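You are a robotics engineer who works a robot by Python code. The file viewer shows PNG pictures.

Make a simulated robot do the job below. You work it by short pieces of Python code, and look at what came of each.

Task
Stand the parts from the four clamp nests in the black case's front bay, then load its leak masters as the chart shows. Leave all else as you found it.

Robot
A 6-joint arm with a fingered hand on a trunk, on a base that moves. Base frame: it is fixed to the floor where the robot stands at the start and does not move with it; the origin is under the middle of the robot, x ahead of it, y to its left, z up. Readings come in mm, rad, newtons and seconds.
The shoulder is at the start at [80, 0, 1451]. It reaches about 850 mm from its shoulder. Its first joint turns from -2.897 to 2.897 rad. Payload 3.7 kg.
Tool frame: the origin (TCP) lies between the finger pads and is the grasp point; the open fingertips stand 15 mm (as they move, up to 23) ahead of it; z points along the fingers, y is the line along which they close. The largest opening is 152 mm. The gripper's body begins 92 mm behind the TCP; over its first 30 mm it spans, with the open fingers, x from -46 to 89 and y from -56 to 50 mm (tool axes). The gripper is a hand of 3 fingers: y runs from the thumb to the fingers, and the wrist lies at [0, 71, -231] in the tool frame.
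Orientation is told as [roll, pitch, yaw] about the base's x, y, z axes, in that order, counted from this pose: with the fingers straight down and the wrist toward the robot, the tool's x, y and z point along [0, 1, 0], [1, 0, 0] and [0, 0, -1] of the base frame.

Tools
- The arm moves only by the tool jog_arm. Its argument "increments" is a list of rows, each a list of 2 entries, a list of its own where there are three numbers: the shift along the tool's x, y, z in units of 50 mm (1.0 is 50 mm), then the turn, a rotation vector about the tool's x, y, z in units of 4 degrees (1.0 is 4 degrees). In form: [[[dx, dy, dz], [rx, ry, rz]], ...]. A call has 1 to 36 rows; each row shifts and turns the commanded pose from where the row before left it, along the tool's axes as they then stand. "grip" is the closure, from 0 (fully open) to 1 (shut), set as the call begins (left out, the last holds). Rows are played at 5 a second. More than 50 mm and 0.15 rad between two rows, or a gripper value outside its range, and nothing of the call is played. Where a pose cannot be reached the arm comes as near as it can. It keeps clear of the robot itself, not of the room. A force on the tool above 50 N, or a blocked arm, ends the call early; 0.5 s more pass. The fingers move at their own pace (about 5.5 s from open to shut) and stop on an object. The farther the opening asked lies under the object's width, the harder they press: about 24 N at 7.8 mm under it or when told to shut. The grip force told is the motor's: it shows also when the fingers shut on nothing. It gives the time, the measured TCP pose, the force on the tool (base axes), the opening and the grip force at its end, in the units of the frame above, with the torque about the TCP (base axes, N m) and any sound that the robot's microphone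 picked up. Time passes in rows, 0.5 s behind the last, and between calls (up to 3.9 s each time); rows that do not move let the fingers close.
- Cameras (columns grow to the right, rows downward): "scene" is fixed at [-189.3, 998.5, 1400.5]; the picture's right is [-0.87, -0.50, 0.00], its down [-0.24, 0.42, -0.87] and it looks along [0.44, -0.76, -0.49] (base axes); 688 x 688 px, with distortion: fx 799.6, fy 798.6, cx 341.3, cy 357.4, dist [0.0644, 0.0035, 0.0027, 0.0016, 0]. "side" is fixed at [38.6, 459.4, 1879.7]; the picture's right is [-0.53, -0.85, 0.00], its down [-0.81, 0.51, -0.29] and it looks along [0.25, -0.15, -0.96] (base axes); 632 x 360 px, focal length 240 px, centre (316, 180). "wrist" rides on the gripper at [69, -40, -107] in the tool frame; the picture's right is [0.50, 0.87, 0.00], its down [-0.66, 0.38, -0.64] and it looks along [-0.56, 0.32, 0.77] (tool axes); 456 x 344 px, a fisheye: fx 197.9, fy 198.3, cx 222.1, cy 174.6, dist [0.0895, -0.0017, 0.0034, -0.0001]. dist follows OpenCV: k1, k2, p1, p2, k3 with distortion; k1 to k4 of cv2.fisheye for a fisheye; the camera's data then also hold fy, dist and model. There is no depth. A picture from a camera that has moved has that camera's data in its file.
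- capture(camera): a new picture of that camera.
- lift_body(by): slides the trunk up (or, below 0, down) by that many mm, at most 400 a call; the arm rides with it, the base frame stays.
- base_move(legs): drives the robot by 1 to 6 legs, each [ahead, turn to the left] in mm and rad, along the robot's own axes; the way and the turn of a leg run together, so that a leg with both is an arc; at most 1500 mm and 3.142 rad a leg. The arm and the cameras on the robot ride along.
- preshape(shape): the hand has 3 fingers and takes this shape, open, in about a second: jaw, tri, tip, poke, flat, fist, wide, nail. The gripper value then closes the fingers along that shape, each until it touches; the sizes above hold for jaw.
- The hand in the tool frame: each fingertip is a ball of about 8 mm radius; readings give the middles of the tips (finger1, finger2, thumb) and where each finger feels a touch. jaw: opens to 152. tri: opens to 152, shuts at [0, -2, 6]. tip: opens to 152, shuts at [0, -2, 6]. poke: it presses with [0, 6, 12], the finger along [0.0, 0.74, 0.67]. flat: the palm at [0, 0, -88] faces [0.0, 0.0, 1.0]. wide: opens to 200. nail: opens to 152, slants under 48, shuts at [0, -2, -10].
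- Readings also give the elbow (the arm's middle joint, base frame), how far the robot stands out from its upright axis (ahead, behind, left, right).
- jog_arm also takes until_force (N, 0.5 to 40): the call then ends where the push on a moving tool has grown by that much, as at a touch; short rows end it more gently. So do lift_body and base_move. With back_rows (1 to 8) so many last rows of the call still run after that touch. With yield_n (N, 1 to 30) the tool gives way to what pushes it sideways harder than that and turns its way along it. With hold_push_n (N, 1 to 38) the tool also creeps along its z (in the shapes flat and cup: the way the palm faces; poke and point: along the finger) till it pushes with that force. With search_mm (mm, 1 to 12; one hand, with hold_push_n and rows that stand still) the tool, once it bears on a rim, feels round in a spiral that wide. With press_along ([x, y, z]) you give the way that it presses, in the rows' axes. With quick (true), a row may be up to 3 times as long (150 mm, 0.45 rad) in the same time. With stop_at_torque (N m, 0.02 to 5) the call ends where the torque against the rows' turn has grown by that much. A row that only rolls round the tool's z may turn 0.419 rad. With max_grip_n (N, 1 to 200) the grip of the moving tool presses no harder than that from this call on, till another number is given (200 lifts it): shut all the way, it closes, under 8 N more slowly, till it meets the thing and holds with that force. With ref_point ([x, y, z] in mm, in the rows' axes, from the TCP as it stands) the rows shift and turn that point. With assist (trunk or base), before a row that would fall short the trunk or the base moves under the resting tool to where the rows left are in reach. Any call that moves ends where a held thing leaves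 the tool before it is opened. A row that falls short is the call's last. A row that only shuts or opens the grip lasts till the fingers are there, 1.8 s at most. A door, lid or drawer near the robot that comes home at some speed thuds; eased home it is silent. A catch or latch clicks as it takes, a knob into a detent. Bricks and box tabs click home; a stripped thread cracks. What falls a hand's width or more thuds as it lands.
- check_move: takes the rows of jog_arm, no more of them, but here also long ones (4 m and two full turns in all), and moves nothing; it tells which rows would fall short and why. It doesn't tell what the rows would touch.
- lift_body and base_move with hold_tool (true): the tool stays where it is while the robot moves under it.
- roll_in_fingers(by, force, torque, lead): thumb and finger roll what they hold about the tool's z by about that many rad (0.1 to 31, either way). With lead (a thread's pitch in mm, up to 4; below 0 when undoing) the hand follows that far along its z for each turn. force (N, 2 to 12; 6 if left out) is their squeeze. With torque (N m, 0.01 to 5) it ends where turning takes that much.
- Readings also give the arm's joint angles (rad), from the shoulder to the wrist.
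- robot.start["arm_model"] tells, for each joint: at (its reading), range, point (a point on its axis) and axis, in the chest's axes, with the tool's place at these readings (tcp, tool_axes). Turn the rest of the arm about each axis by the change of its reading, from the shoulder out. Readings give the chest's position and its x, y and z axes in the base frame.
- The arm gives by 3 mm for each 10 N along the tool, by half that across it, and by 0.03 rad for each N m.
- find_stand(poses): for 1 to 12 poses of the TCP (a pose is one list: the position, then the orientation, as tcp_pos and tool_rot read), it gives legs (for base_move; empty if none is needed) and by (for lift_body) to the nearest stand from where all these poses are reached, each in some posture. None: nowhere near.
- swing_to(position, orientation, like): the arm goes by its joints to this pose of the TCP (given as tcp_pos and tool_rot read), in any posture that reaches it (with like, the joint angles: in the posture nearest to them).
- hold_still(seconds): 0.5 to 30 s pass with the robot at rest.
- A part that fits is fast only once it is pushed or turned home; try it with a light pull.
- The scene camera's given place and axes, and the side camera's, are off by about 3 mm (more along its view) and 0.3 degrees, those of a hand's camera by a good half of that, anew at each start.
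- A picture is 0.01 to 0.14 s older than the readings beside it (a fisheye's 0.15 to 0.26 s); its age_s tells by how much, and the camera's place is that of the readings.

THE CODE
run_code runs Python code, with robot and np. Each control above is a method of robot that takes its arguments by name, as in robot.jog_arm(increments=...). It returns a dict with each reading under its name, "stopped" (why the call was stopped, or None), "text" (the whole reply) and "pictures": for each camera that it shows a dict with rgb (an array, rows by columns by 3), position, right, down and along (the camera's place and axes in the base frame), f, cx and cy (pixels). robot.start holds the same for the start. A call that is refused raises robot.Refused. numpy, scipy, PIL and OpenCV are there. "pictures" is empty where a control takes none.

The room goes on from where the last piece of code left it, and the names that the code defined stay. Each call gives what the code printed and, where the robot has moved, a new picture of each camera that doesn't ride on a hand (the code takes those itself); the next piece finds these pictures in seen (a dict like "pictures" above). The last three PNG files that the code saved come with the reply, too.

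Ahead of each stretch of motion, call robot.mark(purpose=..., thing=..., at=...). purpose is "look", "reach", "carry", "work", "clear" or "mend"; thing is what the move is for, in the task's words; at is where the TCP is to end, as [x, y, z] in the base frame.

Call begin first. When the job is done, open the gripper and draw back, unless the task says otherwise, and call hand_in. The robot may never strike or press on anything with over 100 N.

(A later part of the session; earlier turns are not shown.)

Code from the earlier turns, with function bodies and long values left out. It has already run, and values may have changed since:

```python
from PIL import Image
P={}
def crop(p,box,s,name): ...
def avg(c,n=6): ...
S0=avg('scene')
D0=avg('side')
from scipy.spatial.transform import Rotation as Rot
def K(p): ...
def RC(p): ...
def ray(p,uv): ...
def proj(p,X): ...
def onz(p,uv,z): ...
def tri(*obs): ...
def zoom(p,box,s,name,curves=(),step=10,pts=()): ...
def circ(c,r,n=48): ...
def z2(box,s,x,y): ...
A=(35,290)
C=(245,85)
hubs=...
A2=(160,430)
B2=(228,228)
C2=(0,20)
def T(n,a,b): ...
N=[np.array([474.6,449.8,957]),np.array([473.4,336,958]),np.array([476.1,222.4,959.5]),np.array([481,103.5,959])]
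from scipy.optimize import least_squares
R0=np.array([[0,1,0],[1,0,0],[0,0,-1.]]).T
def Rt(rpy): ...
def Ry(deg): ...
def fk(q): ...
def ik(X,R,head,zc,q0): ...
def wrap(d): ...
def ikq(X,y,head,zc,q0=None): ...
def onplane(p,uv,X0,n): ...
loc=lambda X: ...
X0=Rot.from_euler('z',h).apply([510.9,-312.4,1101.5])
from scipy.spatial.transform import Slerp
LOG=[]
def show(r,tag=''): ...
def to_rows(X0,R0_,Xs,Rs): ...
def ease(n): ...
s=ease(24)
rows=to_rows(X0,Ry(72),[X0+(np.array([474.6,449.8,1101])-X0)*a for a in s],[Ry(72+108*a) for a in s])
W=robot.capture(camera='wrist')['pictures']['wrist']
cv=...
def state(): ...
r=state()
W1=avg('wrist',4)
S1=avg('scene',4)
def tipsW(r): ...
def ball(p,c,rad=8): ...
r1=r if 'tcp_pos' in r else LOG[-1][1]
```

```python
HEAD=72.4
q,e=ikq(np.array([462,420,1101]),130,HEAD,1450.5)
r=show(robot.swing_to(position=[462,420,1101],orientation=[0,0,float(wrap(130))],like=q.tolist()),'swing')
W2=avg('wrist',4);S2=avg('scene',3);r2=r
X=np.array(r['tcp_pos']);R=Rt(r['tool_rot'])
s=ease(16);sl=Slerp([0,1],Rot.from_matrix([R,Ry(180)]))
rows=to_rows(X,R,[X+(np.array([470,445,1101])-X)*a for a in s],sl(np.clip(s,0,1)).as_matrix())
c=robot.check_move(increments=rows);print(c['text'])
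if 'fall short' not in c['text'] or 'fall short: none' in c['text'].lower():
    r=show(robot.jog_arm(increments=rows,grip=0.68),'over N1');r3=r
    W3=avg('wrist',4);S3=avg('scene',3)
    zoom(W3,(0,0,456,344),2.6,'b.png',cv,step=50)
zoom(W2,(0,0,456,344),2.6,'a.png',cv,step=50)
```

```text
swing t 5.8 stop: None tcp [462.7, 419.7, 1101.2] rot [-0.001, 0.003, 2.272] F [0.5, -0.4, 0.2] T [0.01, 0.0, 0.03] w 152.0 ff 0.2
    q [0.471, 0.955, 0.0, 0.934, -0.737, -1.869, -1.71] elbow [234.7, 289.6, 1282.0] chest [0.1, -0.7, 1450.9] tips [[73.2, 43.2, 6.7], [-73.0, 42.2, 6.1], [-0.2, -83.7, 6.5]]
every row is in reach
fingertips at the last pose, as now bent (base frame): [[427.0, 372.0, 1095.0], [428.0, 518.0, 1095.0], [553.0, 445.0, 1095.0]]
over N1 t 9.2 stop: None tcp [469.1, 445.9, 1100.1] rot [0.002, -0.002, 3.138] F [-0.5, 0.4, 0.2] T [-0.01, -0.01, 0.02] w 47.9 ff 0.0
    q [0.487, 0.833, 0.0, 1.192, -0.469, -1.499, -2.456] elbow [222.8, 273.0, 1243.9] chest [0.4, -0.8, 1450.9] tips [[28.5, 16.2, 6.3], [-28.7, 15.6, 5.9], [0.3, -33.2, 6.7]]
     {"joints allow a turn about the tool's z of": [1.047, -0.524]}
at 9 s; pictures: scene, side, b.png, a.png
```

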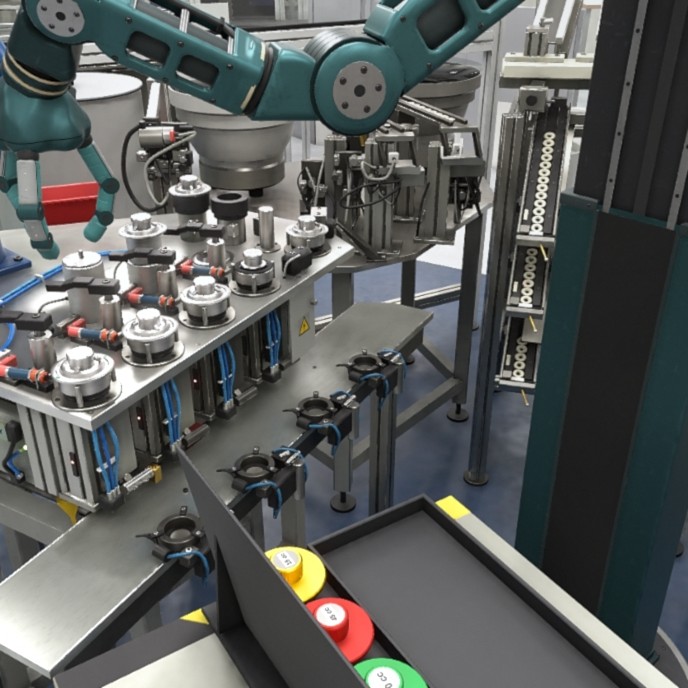

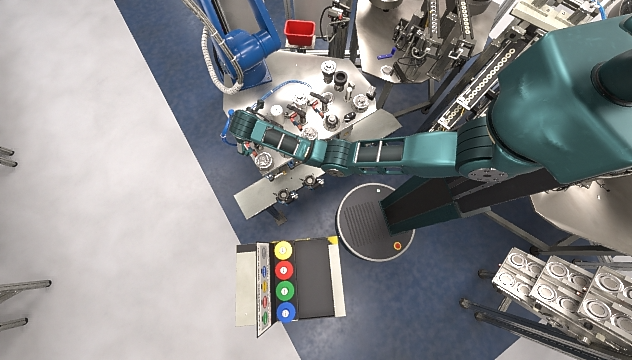

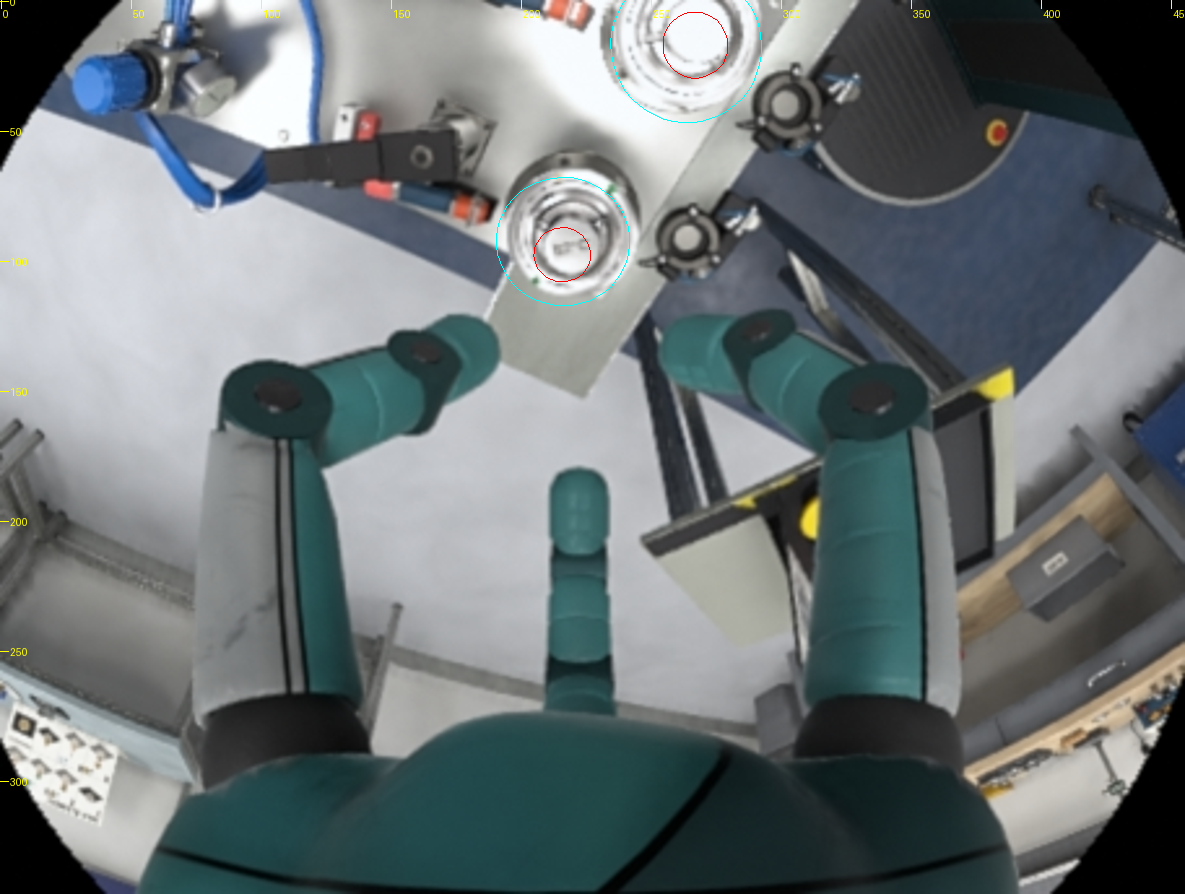

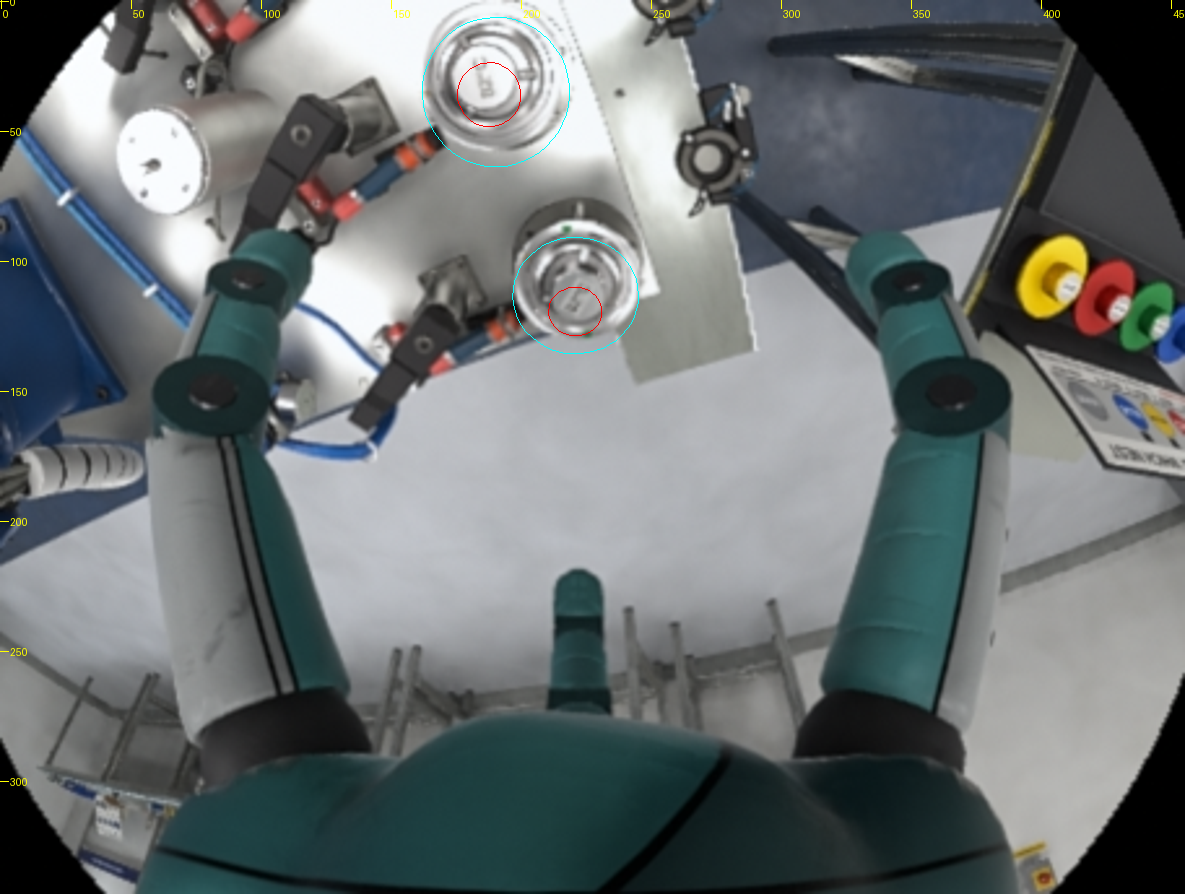

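```python
def side_by_side(ims,name):
    w=sum(i.width for i in ims);h=max(i.height for i in ims);o=Image.new('RGB',(w,h));x=0
    for i in ims:o.paste(i,(x,0));x+=i.width
    o.save(name)
zoom(W3,(90,30,260,130),8,'a.png')
side_by_side([zoom(W2,(125,0,265,170),6,None),zoom(W1,(140,60,290,210),6,None)],'b.png')
side_by_side([zoom(S3,(0,140,140,270),6,None),zoom(W2,(376,80,456,195),8,None,step=0).rotate(180)],'c.png')
def tool(r,X): return (Rt(r['tool_rot']).T@(np.array(X)-r['tcp_pos'])).round(1)
# joints lie in the finger's radial plane
def fing(p,r,uv,azim):
    a=np.radians(azim);n=Rt(r['tool_rot'])@np.array([-np.sin(a),np.cos(a),0]);return n
for nm,uv,az,sg in[('knuckle thumb',(279,396),-90,1),('distal thumb',(425,350),-90,1),('knuckle f1',(875,397),30,-1),('distal f1',(757,329),30,-1)]:
    n=fing(W3,r3,uv,az)
    print(nm,[tool(r3,onplane(W3,z2((0,0),2.6,*uv),np.array(r3['tcp_pos'])+sg*w*n,n)) for w in(9,10)])
```

```text
knuckle thumb [array([  9. , -61.9, -41.2]), array([ 10. , -61.5, -42.2])]
distal thumb [array([  9. , -42.9,  -9.8]), array([ 10. , -42.8, -11.3])]
knuckle f1 [array([ 58.4,  23.3, -42. ]), array([ 58.6,  22.3, -43. ])]
distal f1 [array([48.7, 17.7, -7.4]), array([49.1, 16.8, -9.1])]
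at 9 s; pictures: a.png, b.png, c.png
```

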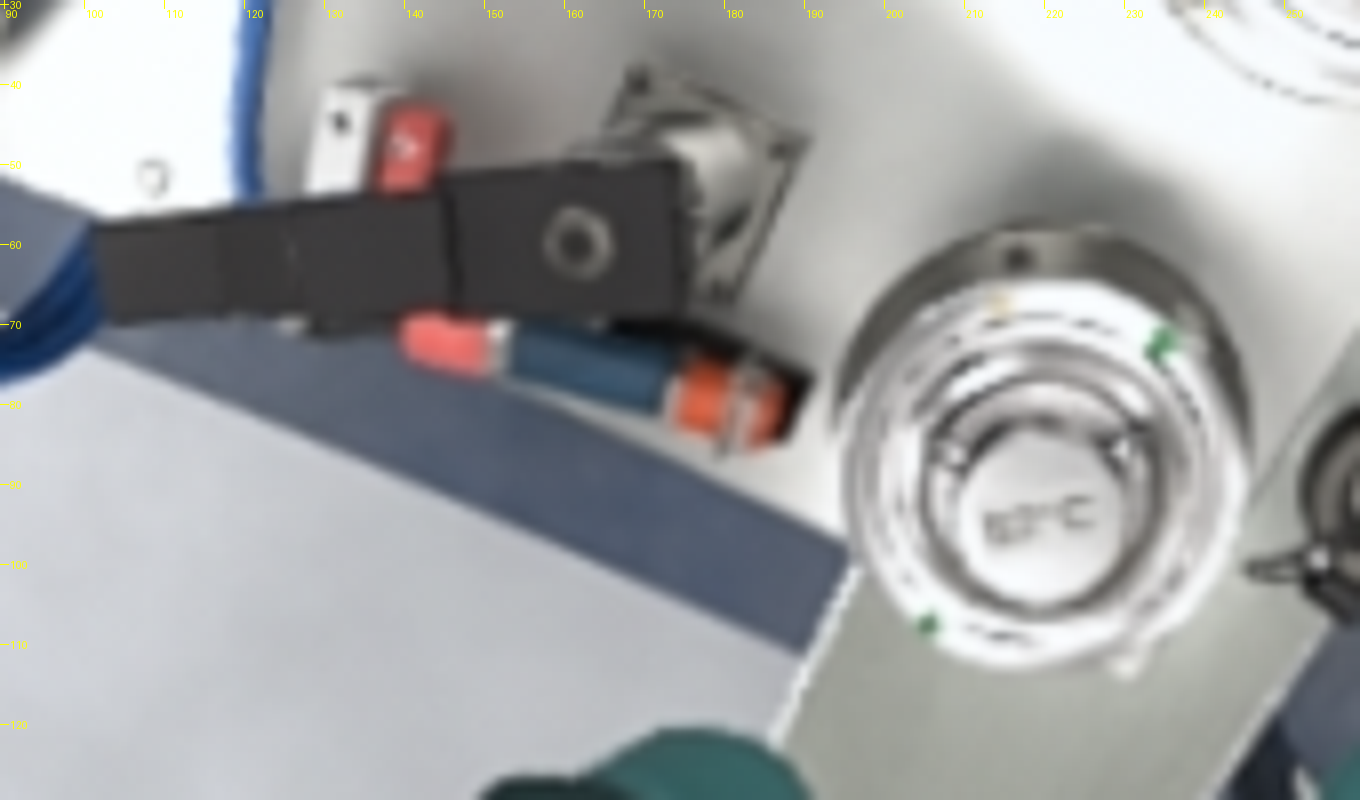

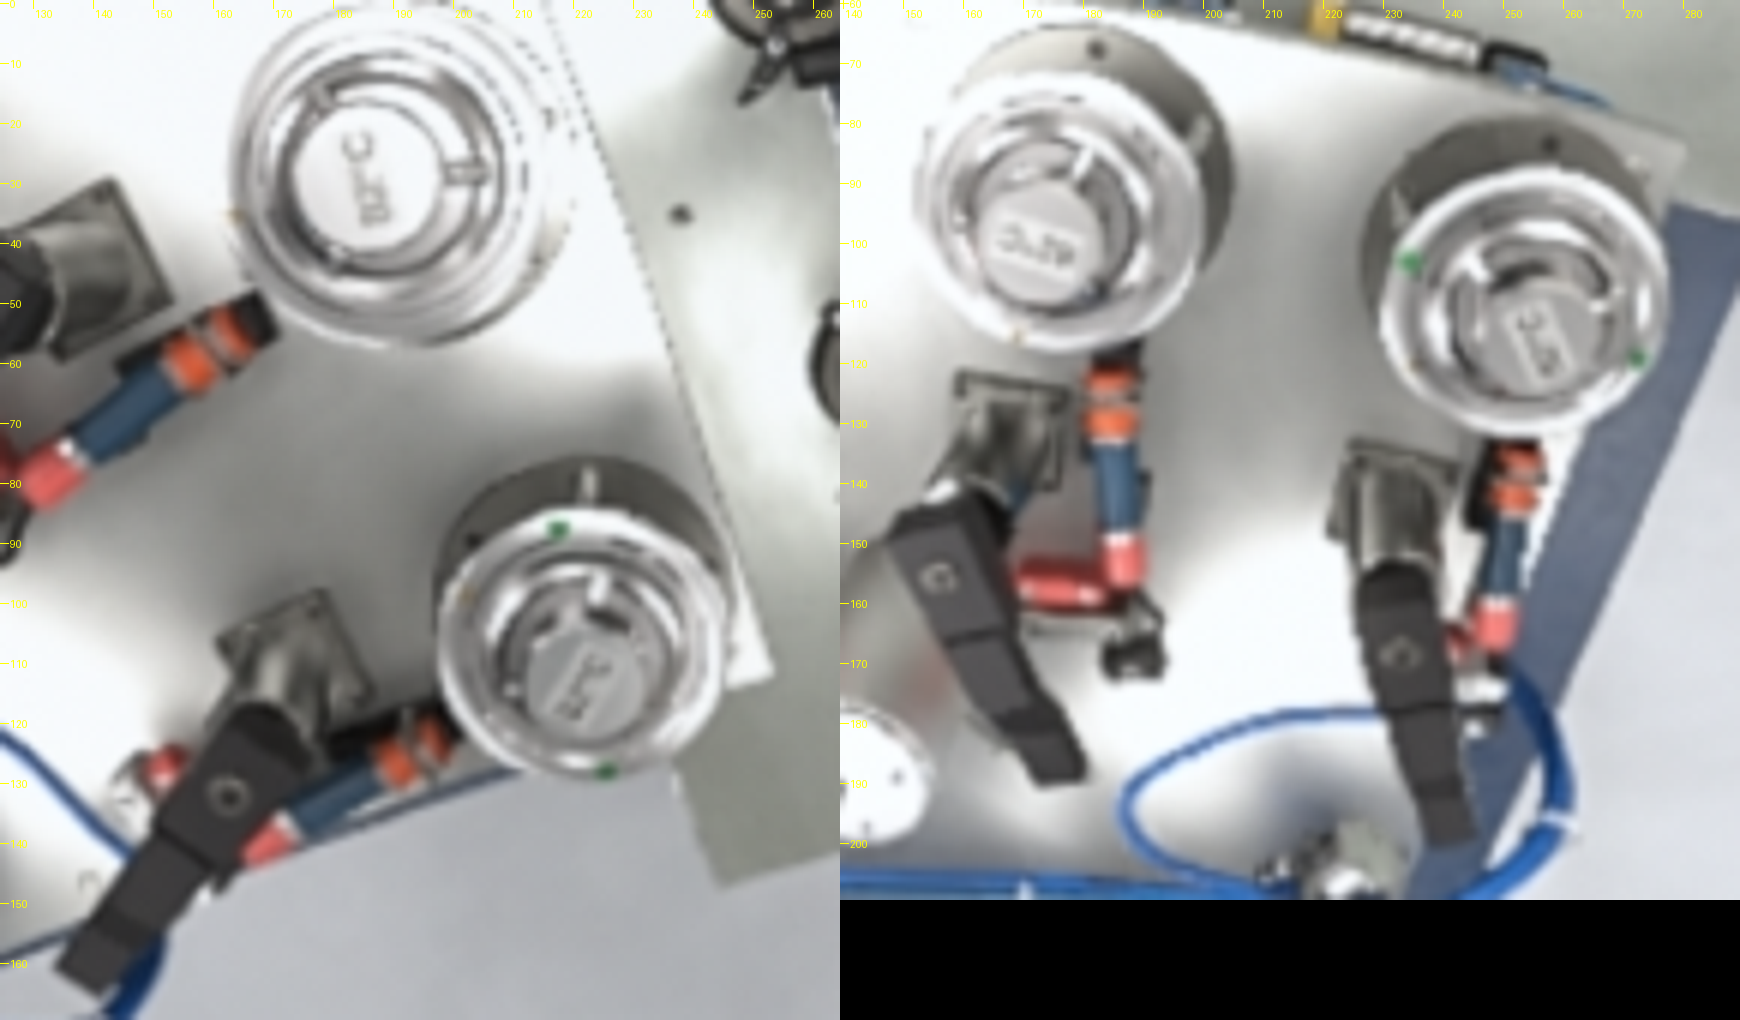

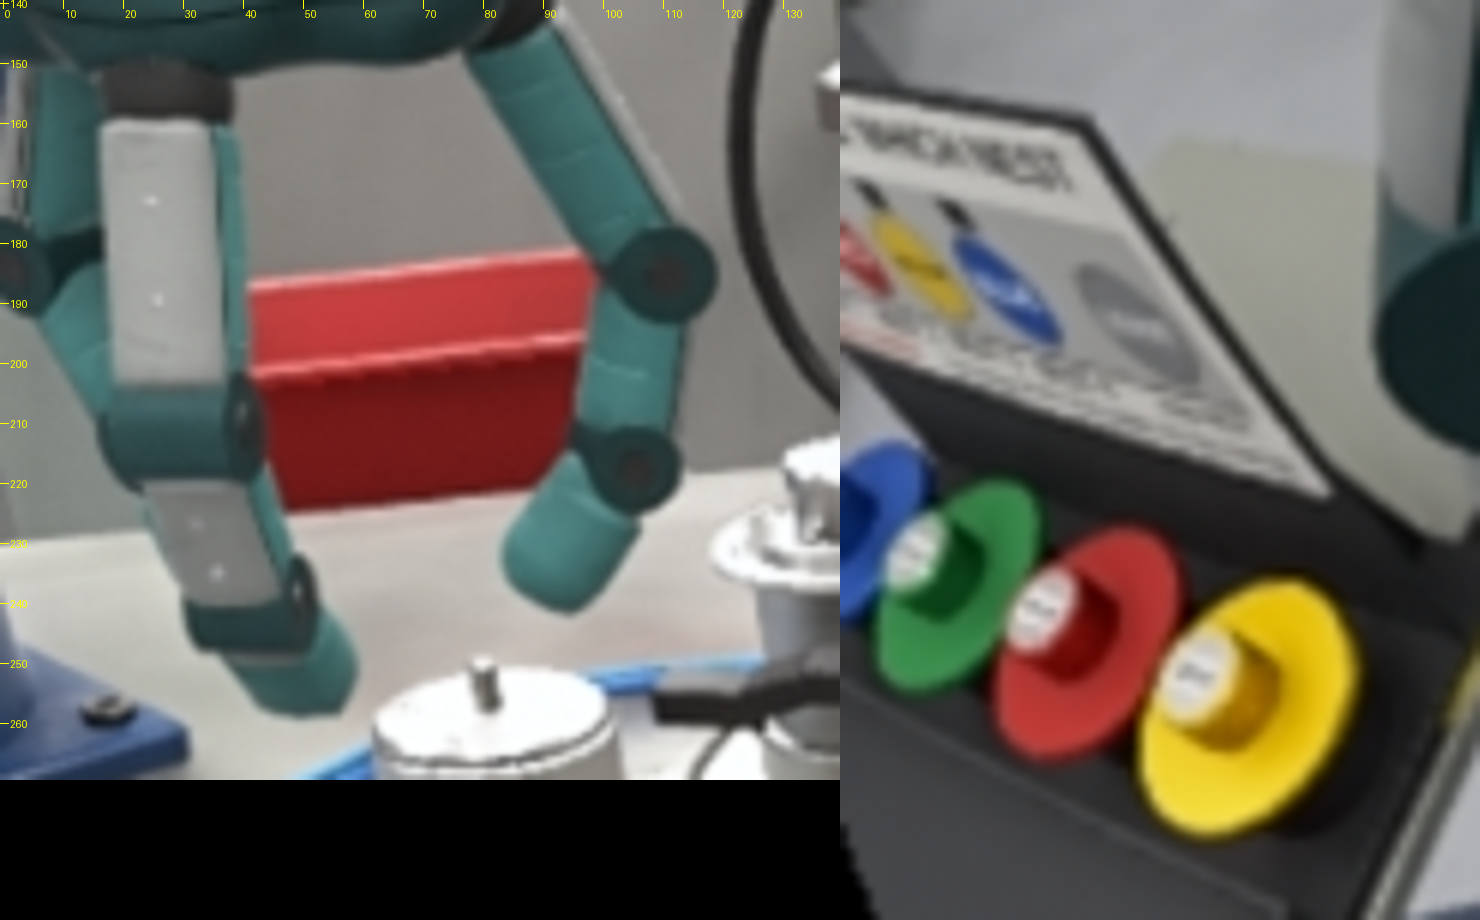

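```python
a3=lambda x,y:z2((90,30),8,x,y); a2=lambda x,y:z2((125,0),6,x,y); a1=lambda x,y:z2((140,60),6,x-840,y)
f26=lambda x,y:z2((0,0),2.6,x,y); w1c=lambda x,y:z2((10,40),3.6,x,y)
w2c=lambda x,y:z2((376,80),8,640-(x-840),920-y)
PIC=dict(S=S0,D=D0,W1=W1,W2=W2,W3=W3)
OBS={
'h1':dict(S=hubs[0][0],D=hubs[0][1],W1=a1(1539,338),W2=a2(586,688),W3=a3(1043,516)),
'h2':dict(S=hubs[1][0],D=hubs[1][1],W1=a1(1038,243),W2=a2(367,178)),
'h3':dict(S=hubs[2][0],D=hubs[2][1]),
'h4':dict(S=hubs[3][0],D=hubs[3][1],W1=w1c(86,179)),
'h5':dict(S=hubs[4][0],D=hubs[4][1]),
'g1':dict(S=z2(A,7,160,612),W1=a1(1637,359),W2=a2(605,770),W3=a3(928,625)),
'g2':dict(S=z2(A,7,494,463),W1=a1(1409,262),W2=a2(559,529),W3=a3(1160,344)),
'c1':dict(S=z2(C2,3.4,124,1003),W1=a1(1399,654),W2=a2(229,796),W3=a3(577,242)),
'c2':dict(S=z2(C2,3.4,361,888),W1=a1(940,579),W2=f26(300,133)),
'bolt':dict(S=z2(A,7,512,755),W1=a1(1550,144)),
'bolt2':dict(W2=a2(473,539),W3=a3(1018,257)),
'corner':dict(S=z2(A,7,392,915),D=z2(C,9,160,822),W1=a1(1687,144),W2=a2(774,677)),
'yellow':dict(S=z2(A2,4,503,517),D=z2(B2,9,491,202),W2=w2c(1195,676)),
'red':dict(S=z2(A2,4,682,738),D=z2(B2,9,500,382),W2=w2c(1039,610)),
'green':dict(S=z2(A2,4,897,1002),D=z2(B2,9,508,571),W2=w2c(913,552)),
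'bay':dict(S=z2(A2,4,1055,256),D=z2(B2,9,893,90)),
'tape':dict(S=z2(A2,4,1165,262),D=z2(B2,9,985,70),W3=f26(1013,367)),
'lid':dict(S=z2(A2,4,66,55),D=z2(B2,9,255,122),W2=w2c(1091,116)),
}
def corr(p,d):
    q=dict(p);R=RC(p);R2=Rot.from_rotvec(d[3:]).as_matrix()@R
    q['position']=p['position']+R.T@d[:3];q['right'],q['down'],q['along']=R2;return q
FIX=[]  # (pic,uv,X,weight)
def bundle():
    names=list(OBS);X0=np.array([tri(*[(PIC[k],uv) for k,uv in OBS[n].items()])[0] for n in names])
    ws=[k for k in PIC if k[0]=='W']
    def cams(x):
        c=dict(S=corr(S0,x[0:6]),D=corr(D0,x[6:12]))
        for i,k in enumerate(ws): c[k]=corr(PIC[k],x[12:18]+x[18+6*i:24+6*i])
        return c
    n0=18+6*len(ws)
    sg=np.r_[[3,3,5,.005,.005,.005]*2,[1.7,1.7,2.5,.003,.003,.003],[.4,.4,.4,.0015,.0015,.0015]*len(ws)]
    def f(x):
        c=cams(x);X=x[n0:].reshape(-1,3);res=[x[:n0]/sg]
        for k in c:
            ii=[i for i,n in enumerate(names) if k in OBS[n]]
            if ii: res.append(((proj(c[k],X[ii]).reshape(-1,2)-np.array([OBS[names[i]][k] for i in ii]))/.4).ravel())
        return np.concatenate(res)
    s=least_squares(f,np.r_[np.zeros(n0),X0.ravel()],x_scale=np.r_[sg,np.ones(X0.size)],loss='soft_l1')
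    print('rms',np.sqrt(np.mean(s.fun**2)).round(2),'max',np.abs(s.fun).max().round(1));print(s.x[:18].reshape(3,6).round(4))
    return cams(s.x),dict(zip(names,s.x[n0:].reshape(-1,3))),s.x[:18].reshape(3,6)
CAM,PT,DC=bundle()
for k,v in PT.items(): print(k,v.round(1))
for q in[(677,158),(680,316),(90,222),(100,325)]: print('clamp1',(onz(CAM['W3'],a3(*q),PT['c1'][2]-1)-PT['h1']).round(1))
print('blue',onz(CAM['D'],z2(B2,9,517,769),PT['green'][2]))
```

```text
rms 0.64 max 2.6
[[ 6.8779e+00  1.1450e-01  2.4973e+00  1.9000e-03 -2.0000e-04  5.0000e-04]
 [ 1.5011e+00 -8.4350e-01 -2.7590e-01  0.0000e+00 -6.3000e-03  1.2000e-03]
 [ 2.5193e+00  2.8200e-02 -2.7500e-02  1.0000e-04  7.7000e-03 -1.1000e-03]]
h1 [471.  444.2 952.9]
h2 [472.4 328.3 952.7]
h3 [475.1 213.5 954.3]
h4 [478.3  95.5 953.7]
h5 [488.8 -70.3 954.6]
g1 [477.1 475.5 934. ]
g2 [466.2 412.8 934.3]
c1 [550.8 431.2 975.7]
c2 [553.7 314.1 974.1]
bolt [437.4 444.3 902. ]
bolt2 [492.  416.5 899. ]
corner [428.8 481.3 894.6]
yellow [113.9 559.3 898.8]
red [ 48.1 592.9 898.3]
green [-18.  626.4 897.9]
bay [ 61.1 382.9 869.4]
tape [ 47.2 339.  842.6]
lid [ 179.7  608.3 1029.2]
clamp1 [ 72.2 -28.7  21.8]
clamp1 [62.9 -8.8 21.8]
clamp1 [151.   14.   21.8]
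clamp1 [145.5  28.5  21.8]
blue [-83.78626374 660.84261821 897.86055714]
at 9 s; pictures: none, as the robot has not moved
```

```python
robot.mark(purpose='reach',thing='part in the first clamp nest',at=[471,444,951])
r=show(robot.lift_body(by=-105),'down');r4=r
W4=avg('wrist',4);S4=avg('scene',3)
cw=lambda p:corr(p,DC[2]);cs=lambda p:corr(p,DC[0]);cd=lambda p:corr(p,DC[1])
def pc(m): return [(circ(m,14),'red'),(circ(m-[0,0,19],34.5),'cyan'),(m,'red')]
zoom(cw(W4),(100,40,340,240),5,'a.png',pc(PT['h1'])+[(ball(cw(W4),t),'yellow') for t in tipsW(r)],step=20)
zoom(cs(S4),(0,240,200,420),6,'b.png',pc(PT['h1'])+[(ball(cs(S4),t),'yellow') for t in tipsW(r)],step=20)
```

```text
down t 11.0 stop: None tcp [469.8, 444.7, 996.7] rot [0.0, -0.003, 3.137] F [-0.9, 0.3, -0.2] T [-0.01, 0.02, -0.02] w 47.9 ff 0.0
    q [0.487, 0.834, 0.0, 1.196, -0.469, -1.503, -2.457] elbow [224.0, 269.7, 1145.0] chest [0.1, -0.3, 1345.4] tips [[28.5, 16.2, 6.3], [-28.7, 15.6, 5.9], [0.3, -33.2, 6.7]]
at 11 s; pictures: scene, side, a.png, b.png
```

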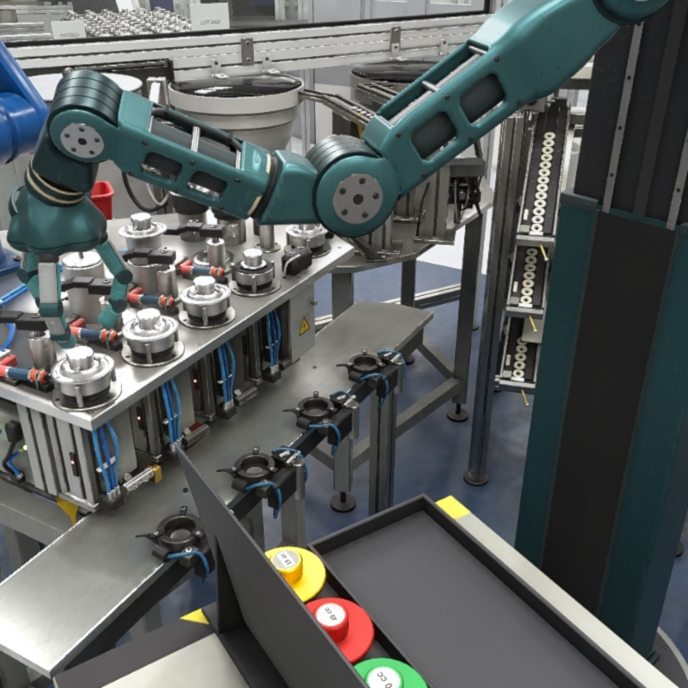

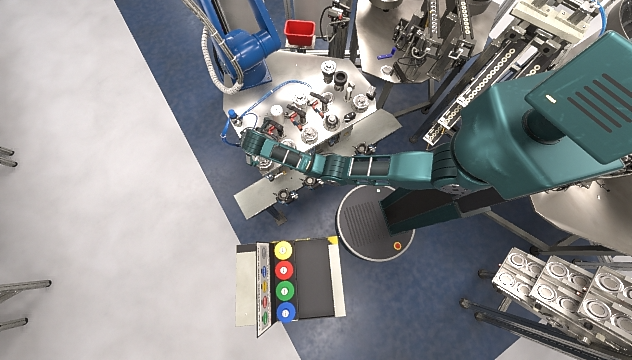

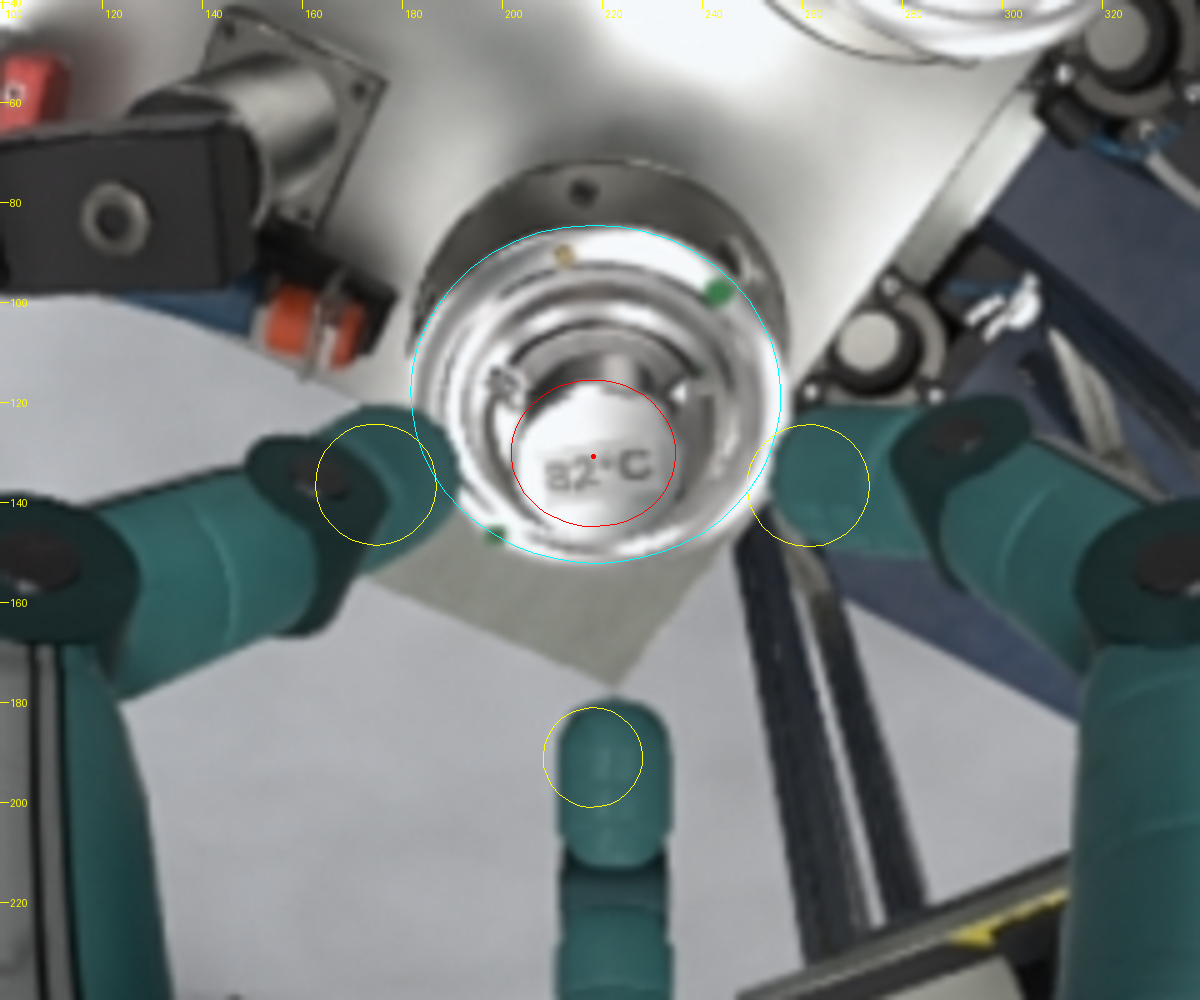

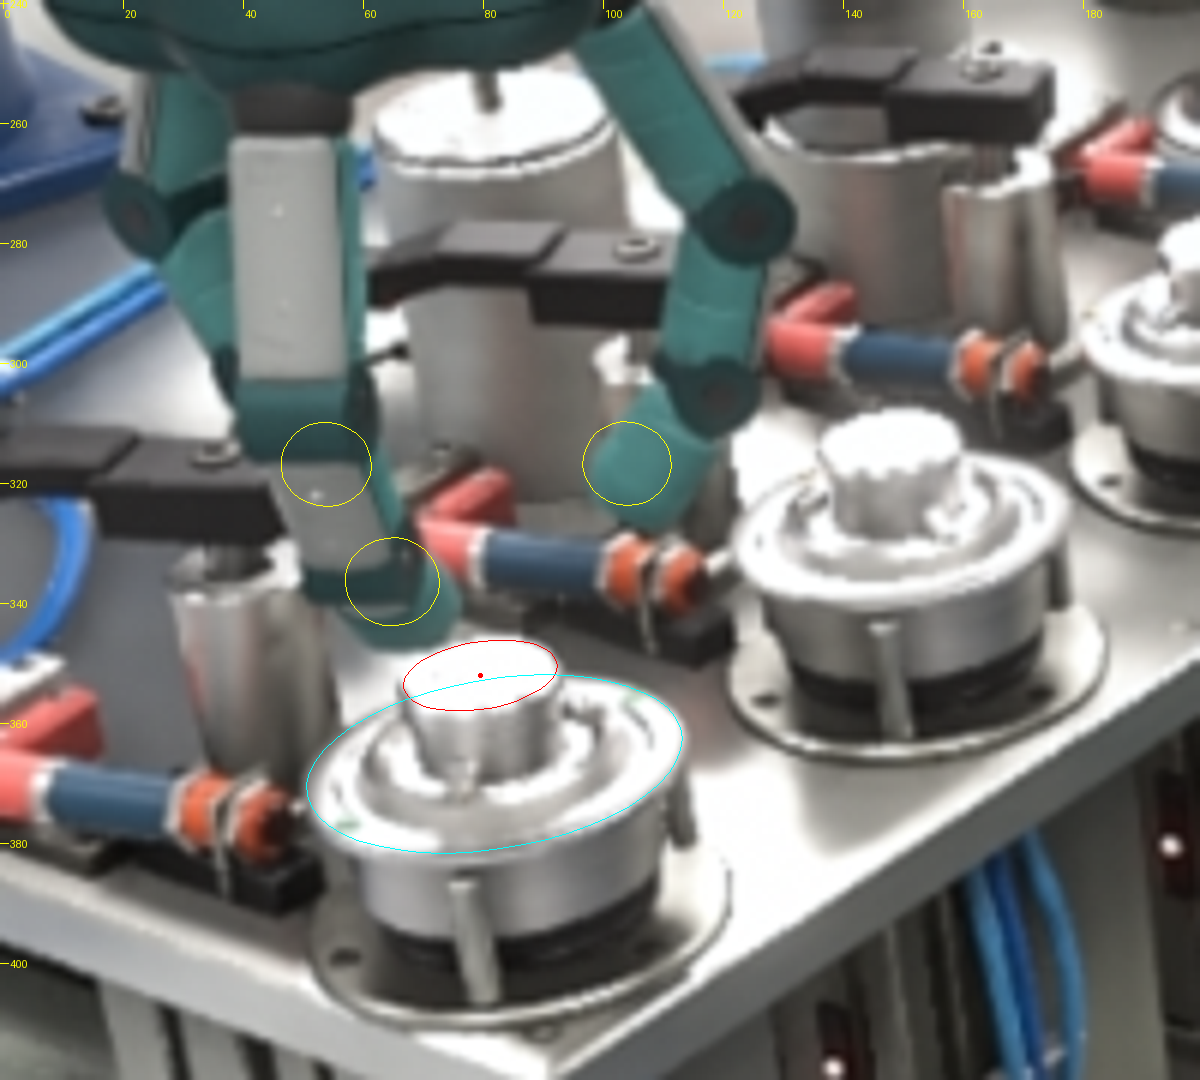

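```python
for p,r in[(P['wrist'],robot.start),(W1,r1),(W2,r2),(W3,r3),(W4,r4)]:
    R=Rt(r['tool_rot']);print(tool(r,p['position']),(RC(p)@R).round(4).ravel())
for i in range(3):
    p=robot.capture(camera='wrist')['pictures']['wrist'];print(p['position'],p['along'])
```

```text
[  66.2  -39.6 -106.1] [ 0.4996  0.8662 -0.0017 -0.6643  0.3819 -0.6426 -0.556   0.3222  0.7662]
[  68.6  -40.2 -107. ] [ 0.5009  0.8655  0.0013 -0.6625  0.3844 -0.6429 -0.5569  0.3212  0.7659]
[  70.6  -39.4 -107.3] [ 5.004e-01  8.658e-01 -1.000e-04 -6.629e-01  3.830e-01 -6.434e-01
 -5.570e-01  3.220e-01  7.655e-01]
[  70.9  -40.2 -107.2] [ 0.4999  0.8661 -0.0018 -0.6628  0.3813 -0.6445 -0.5575  0.3234  0.7646]
[  69.7  -38.8 -107. ] [ 4.995e-01  8.663e-01  6.000e-04 -6.622e-01  3.822e-01 -6.445e-01
 -5.586e-01  3.216e-01  7.646e-01]
[ 508.6  374.8 1103.6] [-0.3213  0.5601 -0.7637]
[ 508.6  374.8 1103.6] [-0.3213  0.5601 -0.7637]
[ 508.6  374.8 1103.6] [-0.3213  0.5601 -0.7637]
at 11 s; pictures: none, as the robot has not moved
```

```python
CT=np.array([69.28,-40,-107.]);CR=np.array([[.5,.866,0],[-.6634,.383,-.6428],[-.5567,.3214,.766]])
def handcam(p,X,R):
    q=dict(p);q['position']=np.array(X)+R@CT;q['right'],q['down'],q['along']=CR@R.T;return q
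def est(r,p):
    Ra=Rt(r['tool_rot']);Rb=RC(p).T@CR
    R=Rot.from_matrix([Ra,Rb]).mean().as_matrix()
    return (np.array(r['tcp_pos'])+p['position']-R@CT)/2,R
for k,p,r in[('W1',W1,r1),('W2',W2,r2),('W3',W3,r3),('W4',W4,r4)]:
    X,R=est(r,p);PIC[k]=handcam(p,X,R);print(k,X.round(1),Rot.from_matrix(R@R0.T).as_euler('xyz').round(4))
a4=lambda x,y:z2((100,40),5,x,y)
OBS['h1']['W4']=a4(598,467);OBS['g1']['W4']=a4(495,535);OBS['g2']['W4']=a4(718,292);OBS['c1']['W4']=a4(115,219);OBS['bolt2']['W4']=a4(583,191)
OBS['gold']=dict(W4=a4(564,255),W3=a3(1001,301),W2=a2(466,594),W1=a1(1417,365))
HC=handcam(W4,np.zeros(3),np.eye(3))
def bundle():
    names=list(OBS);X0=np.array([tri(*[(PIC[k],uv) for k,uv in OBS[n].items()])[0] for n in names])
    ws=[k for k in PIC if k[0]=='W']
    def cams(x):
        c=dict(S=corr(S0,x[0:6]),D=corr(D0,x[6:12]))
        for i,k in enumerate(ws): c[k]=corr(PIC[k],x[12:18]+x[18+6*i:24+6*i])
        return c
    n0=18+6*len(ws)
    sg=np.r_[[3,3,5,.005,.005,.005]*2,[1.2,1.2,2,.002,.002,.002],[.55,.55,.55,.001,.001,.001]*len(ws)]
    def f(x):
        c=cams(x);X=x[n0:].reshape(-1,3);res=[x[:n0]/sg]
        h=proj(corr(HC,x[12:18]),[[-27.7,16,6],[36.4,-21,6]]);res.append((h[:,0]-222.3)/.25)
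        for k in c:
            ii=[i for i,n in enumerate(names) if k in OBS[n]]
            if ii: res.append(((proj(c[k],X[ii]).reshape(-1,2)-np.array([OBS[names[i]][k] for i in ii]))/.4).ravel())
        return np.concatenate(res)
    s=least_squares(f,np.r_[np.zeros(n0),X0.ravel()],x_scale=np.r_[sg,np.ones(X0.size)],loss='soft_l1',f_scale=2)
    print('rms',np.sqrt(np.mean(s.fun**2)).round(2),'max',np.abs(s.fun).max().round(1));print(s.x[:n0].reshape(-1,6).round(4))
    return cams(s.x),dict(zip(names,s.x[n0:].reshape(-1,3))),s.x[:18].reshape(3,6)
np.set_printoptions(suppress=True,linewidth=150)
CAM,PT,DC=bundle()
for k,v in PT.items(): print(k,v.round(1))
zoom(CAM['W4'],(140,60,300,220),7,'a.png',pc(PT['h1']),step=20)
```

```text
W1 [ 453.1  391.9 1101.8] [0.0016 0.0015 1.2635]
W2 [ 462.   419.5 1101.3] [-1.3000e-03  2.8000e-03  2.2722e+00]
W3 [ 469.1  445.1 1100.3] [ 1.500e-03 -3.300e-03  3.138e+00]
W4 [469.2 444.5 996.8] [-1.1000e-03 -3.3000e-03  3.1367e+00]
rms 0.74 max 3.1
[[ 6.8125 -2.3828  4.8181  0.0028  0.0015  0.003 ]
 [ 1.7291 -1.6469  1.2267 -0.0002 -0.0048  0.003 ]
 [ 0.13   -0.0676  0.531   0.001   0.0018 -0.0015]
 [ 0.6828  0.9596 -0.4919  0.0003 -0.0006  0.0008]
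 [ 0.156   0.4995  0.2992  0.0008  0.0005 -0.001 ]
 [ 0.7609 -0.4574  0.0051 -0.0002  0.0001 -0.0008]
 [-0.0682 -1.0723  0.2006 -0.0006 -0.0001  0.0003]]
h1 [471.9 444.6 953.9]
h2 [473.4 329.  953.8]
h3 [476.  214.9 955.6]
h4 [478.8  98.4 955.3]
h5 [490.3 -67.7 955.9]
g1 [477.7 476.1 935.4]
g2 [466.7 413.3 935.7]
c1 [551.7 431.4 976.2]
c2 [554.2 315.2 975.1]
bolt [438.1 444.7 903.3]
bolt2 [492.  416.6 902.6]
corner [429.4 481.6 895.9]
yellow [114.9 558.7 901. ]
red [ 49.1 592.2 900.8]
green [-16.9 625.5 900.6]
bay [ 62.6 383.  872. ]
tape [ 49.1 338.7 844.8]
lid [ 180.6  607.8 1030.8]
gold [492.5 420.6 935.8]
at 11 s; pictures: a.png
```

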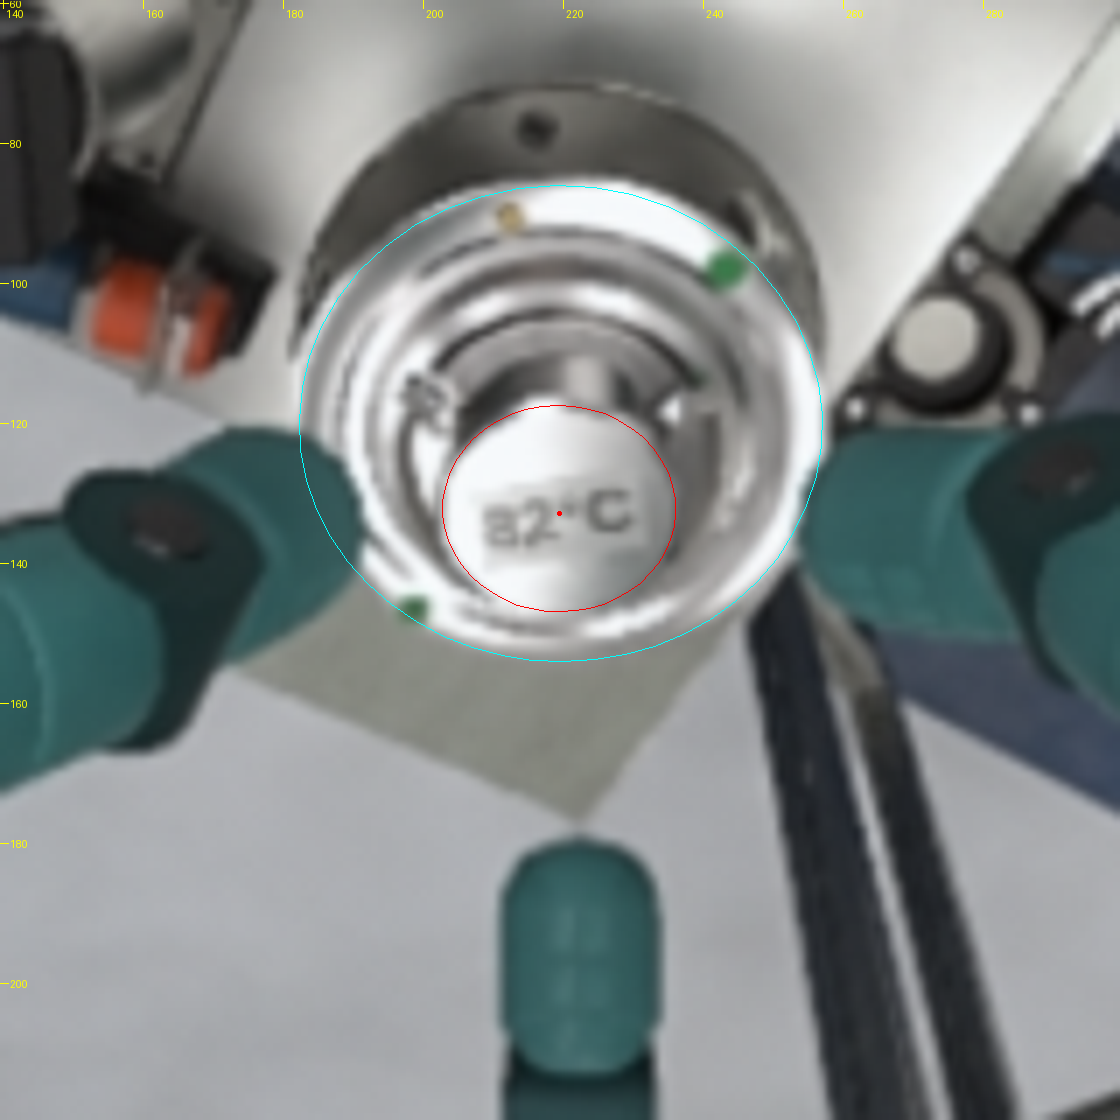

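```python
CUR=dict(X=np.array([469.6,444.2,996.2]),R=Ry(179.9))
def yawof(R): return np.degrees(Rot.from_matrix(R@R0.T).as_euler('xyz')[2])%360
def run(Xs,Rs,tag,check=True,**kw):
    rows=to_rows(CUR['X'],CUR['R'],Xs,Rs)
    if check:
        c=robot.check_move(increments=rows)['text']
        if 'every row is in reach' not in c: raise RuntimeError(c)
    r=show(robot.jog_arm(increments=rows,**kw),tag)
    p=robot.capture(camera='wrist')['pictures']['wrist'];Xm,Rm=est(r,p)
    d=Xm-Xs[-1];print('    measured-commanded',d.round(1),Rot.from_matrix(Rm@Rs[-1].T).as_rotvec().round(4))
    if r['stopped'] or np.linalg.norm(d)>4: CUR.update(X=Xm,R=Rm); print(r['text'])
    else: CUR.update(X=np.array(Xs[-1],float),R=Rs[-1])
    CUR['r']=r;CUR['Xm']=Xm;CUR['Rm']=Rm
    return r
def line(X,yaw,n,tag,hold=0,**kw):
    y0=yawof(CUR['R']);s=ease(n);yaw=y0 if yaw is None else yaw
    Xs=[CUR['X']+(np.array(X)-CUR['X'])*a for a in s];Rs=[Ry(y0+(yaw-y0)*a) for a in s]
    return run(Xs+[Xs[-1]]*hold,Rs+[Rs[-1]]*hold,tag,**kw)
def still(n,tag,**kw): return run([CUR['X']]*n,[CUR['R']]*n,tag,check=False,**kw)
def wpic(n=4):
    return cw(handcam(avg('wrist',n),CUR['X'],CUR['R']))
r=line([472,444.6,953.7],195,7,'at N1',until_force=6)
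W5=wpic();S5=cs(avg('scene',3))
side_by_side([zoom(W5,(140,80,300,240),5,None,pc(PT['h1']),step=20),zoom(S5,(10,290,150,420),6,None,pc(PT['h1']),step=20)],'a.png')
```

```text
at N1 t 13.3 stop: None tcp [471.7, 445.6, 952.9] rot [-0.001, -0.002, -2.88] F [-1.0, 0.4, 0.3] T [0.0, -0.01, -0.01] w 47.9 ff 0.1
    q [0.518, 0.759, 0.0, 1.18, -0.314, -1.316, -2.676] elbow [218.1, 255.5, 1124.4] chest [0.2, -0.2, 1345.4] tips [[28.5, 16.2, 6.3], [-28.7, 15.6, 5.9], [0.3, -33.2, 6.7]]
     {"joints allow a turn about the tool's z of": [1.047, -0.175]}
    measured-commanded [-0.7  0.7 -0.3] [-0.0006  0.0033 -0.0001]
at 13 s; pictures: scene, side, a.png
```

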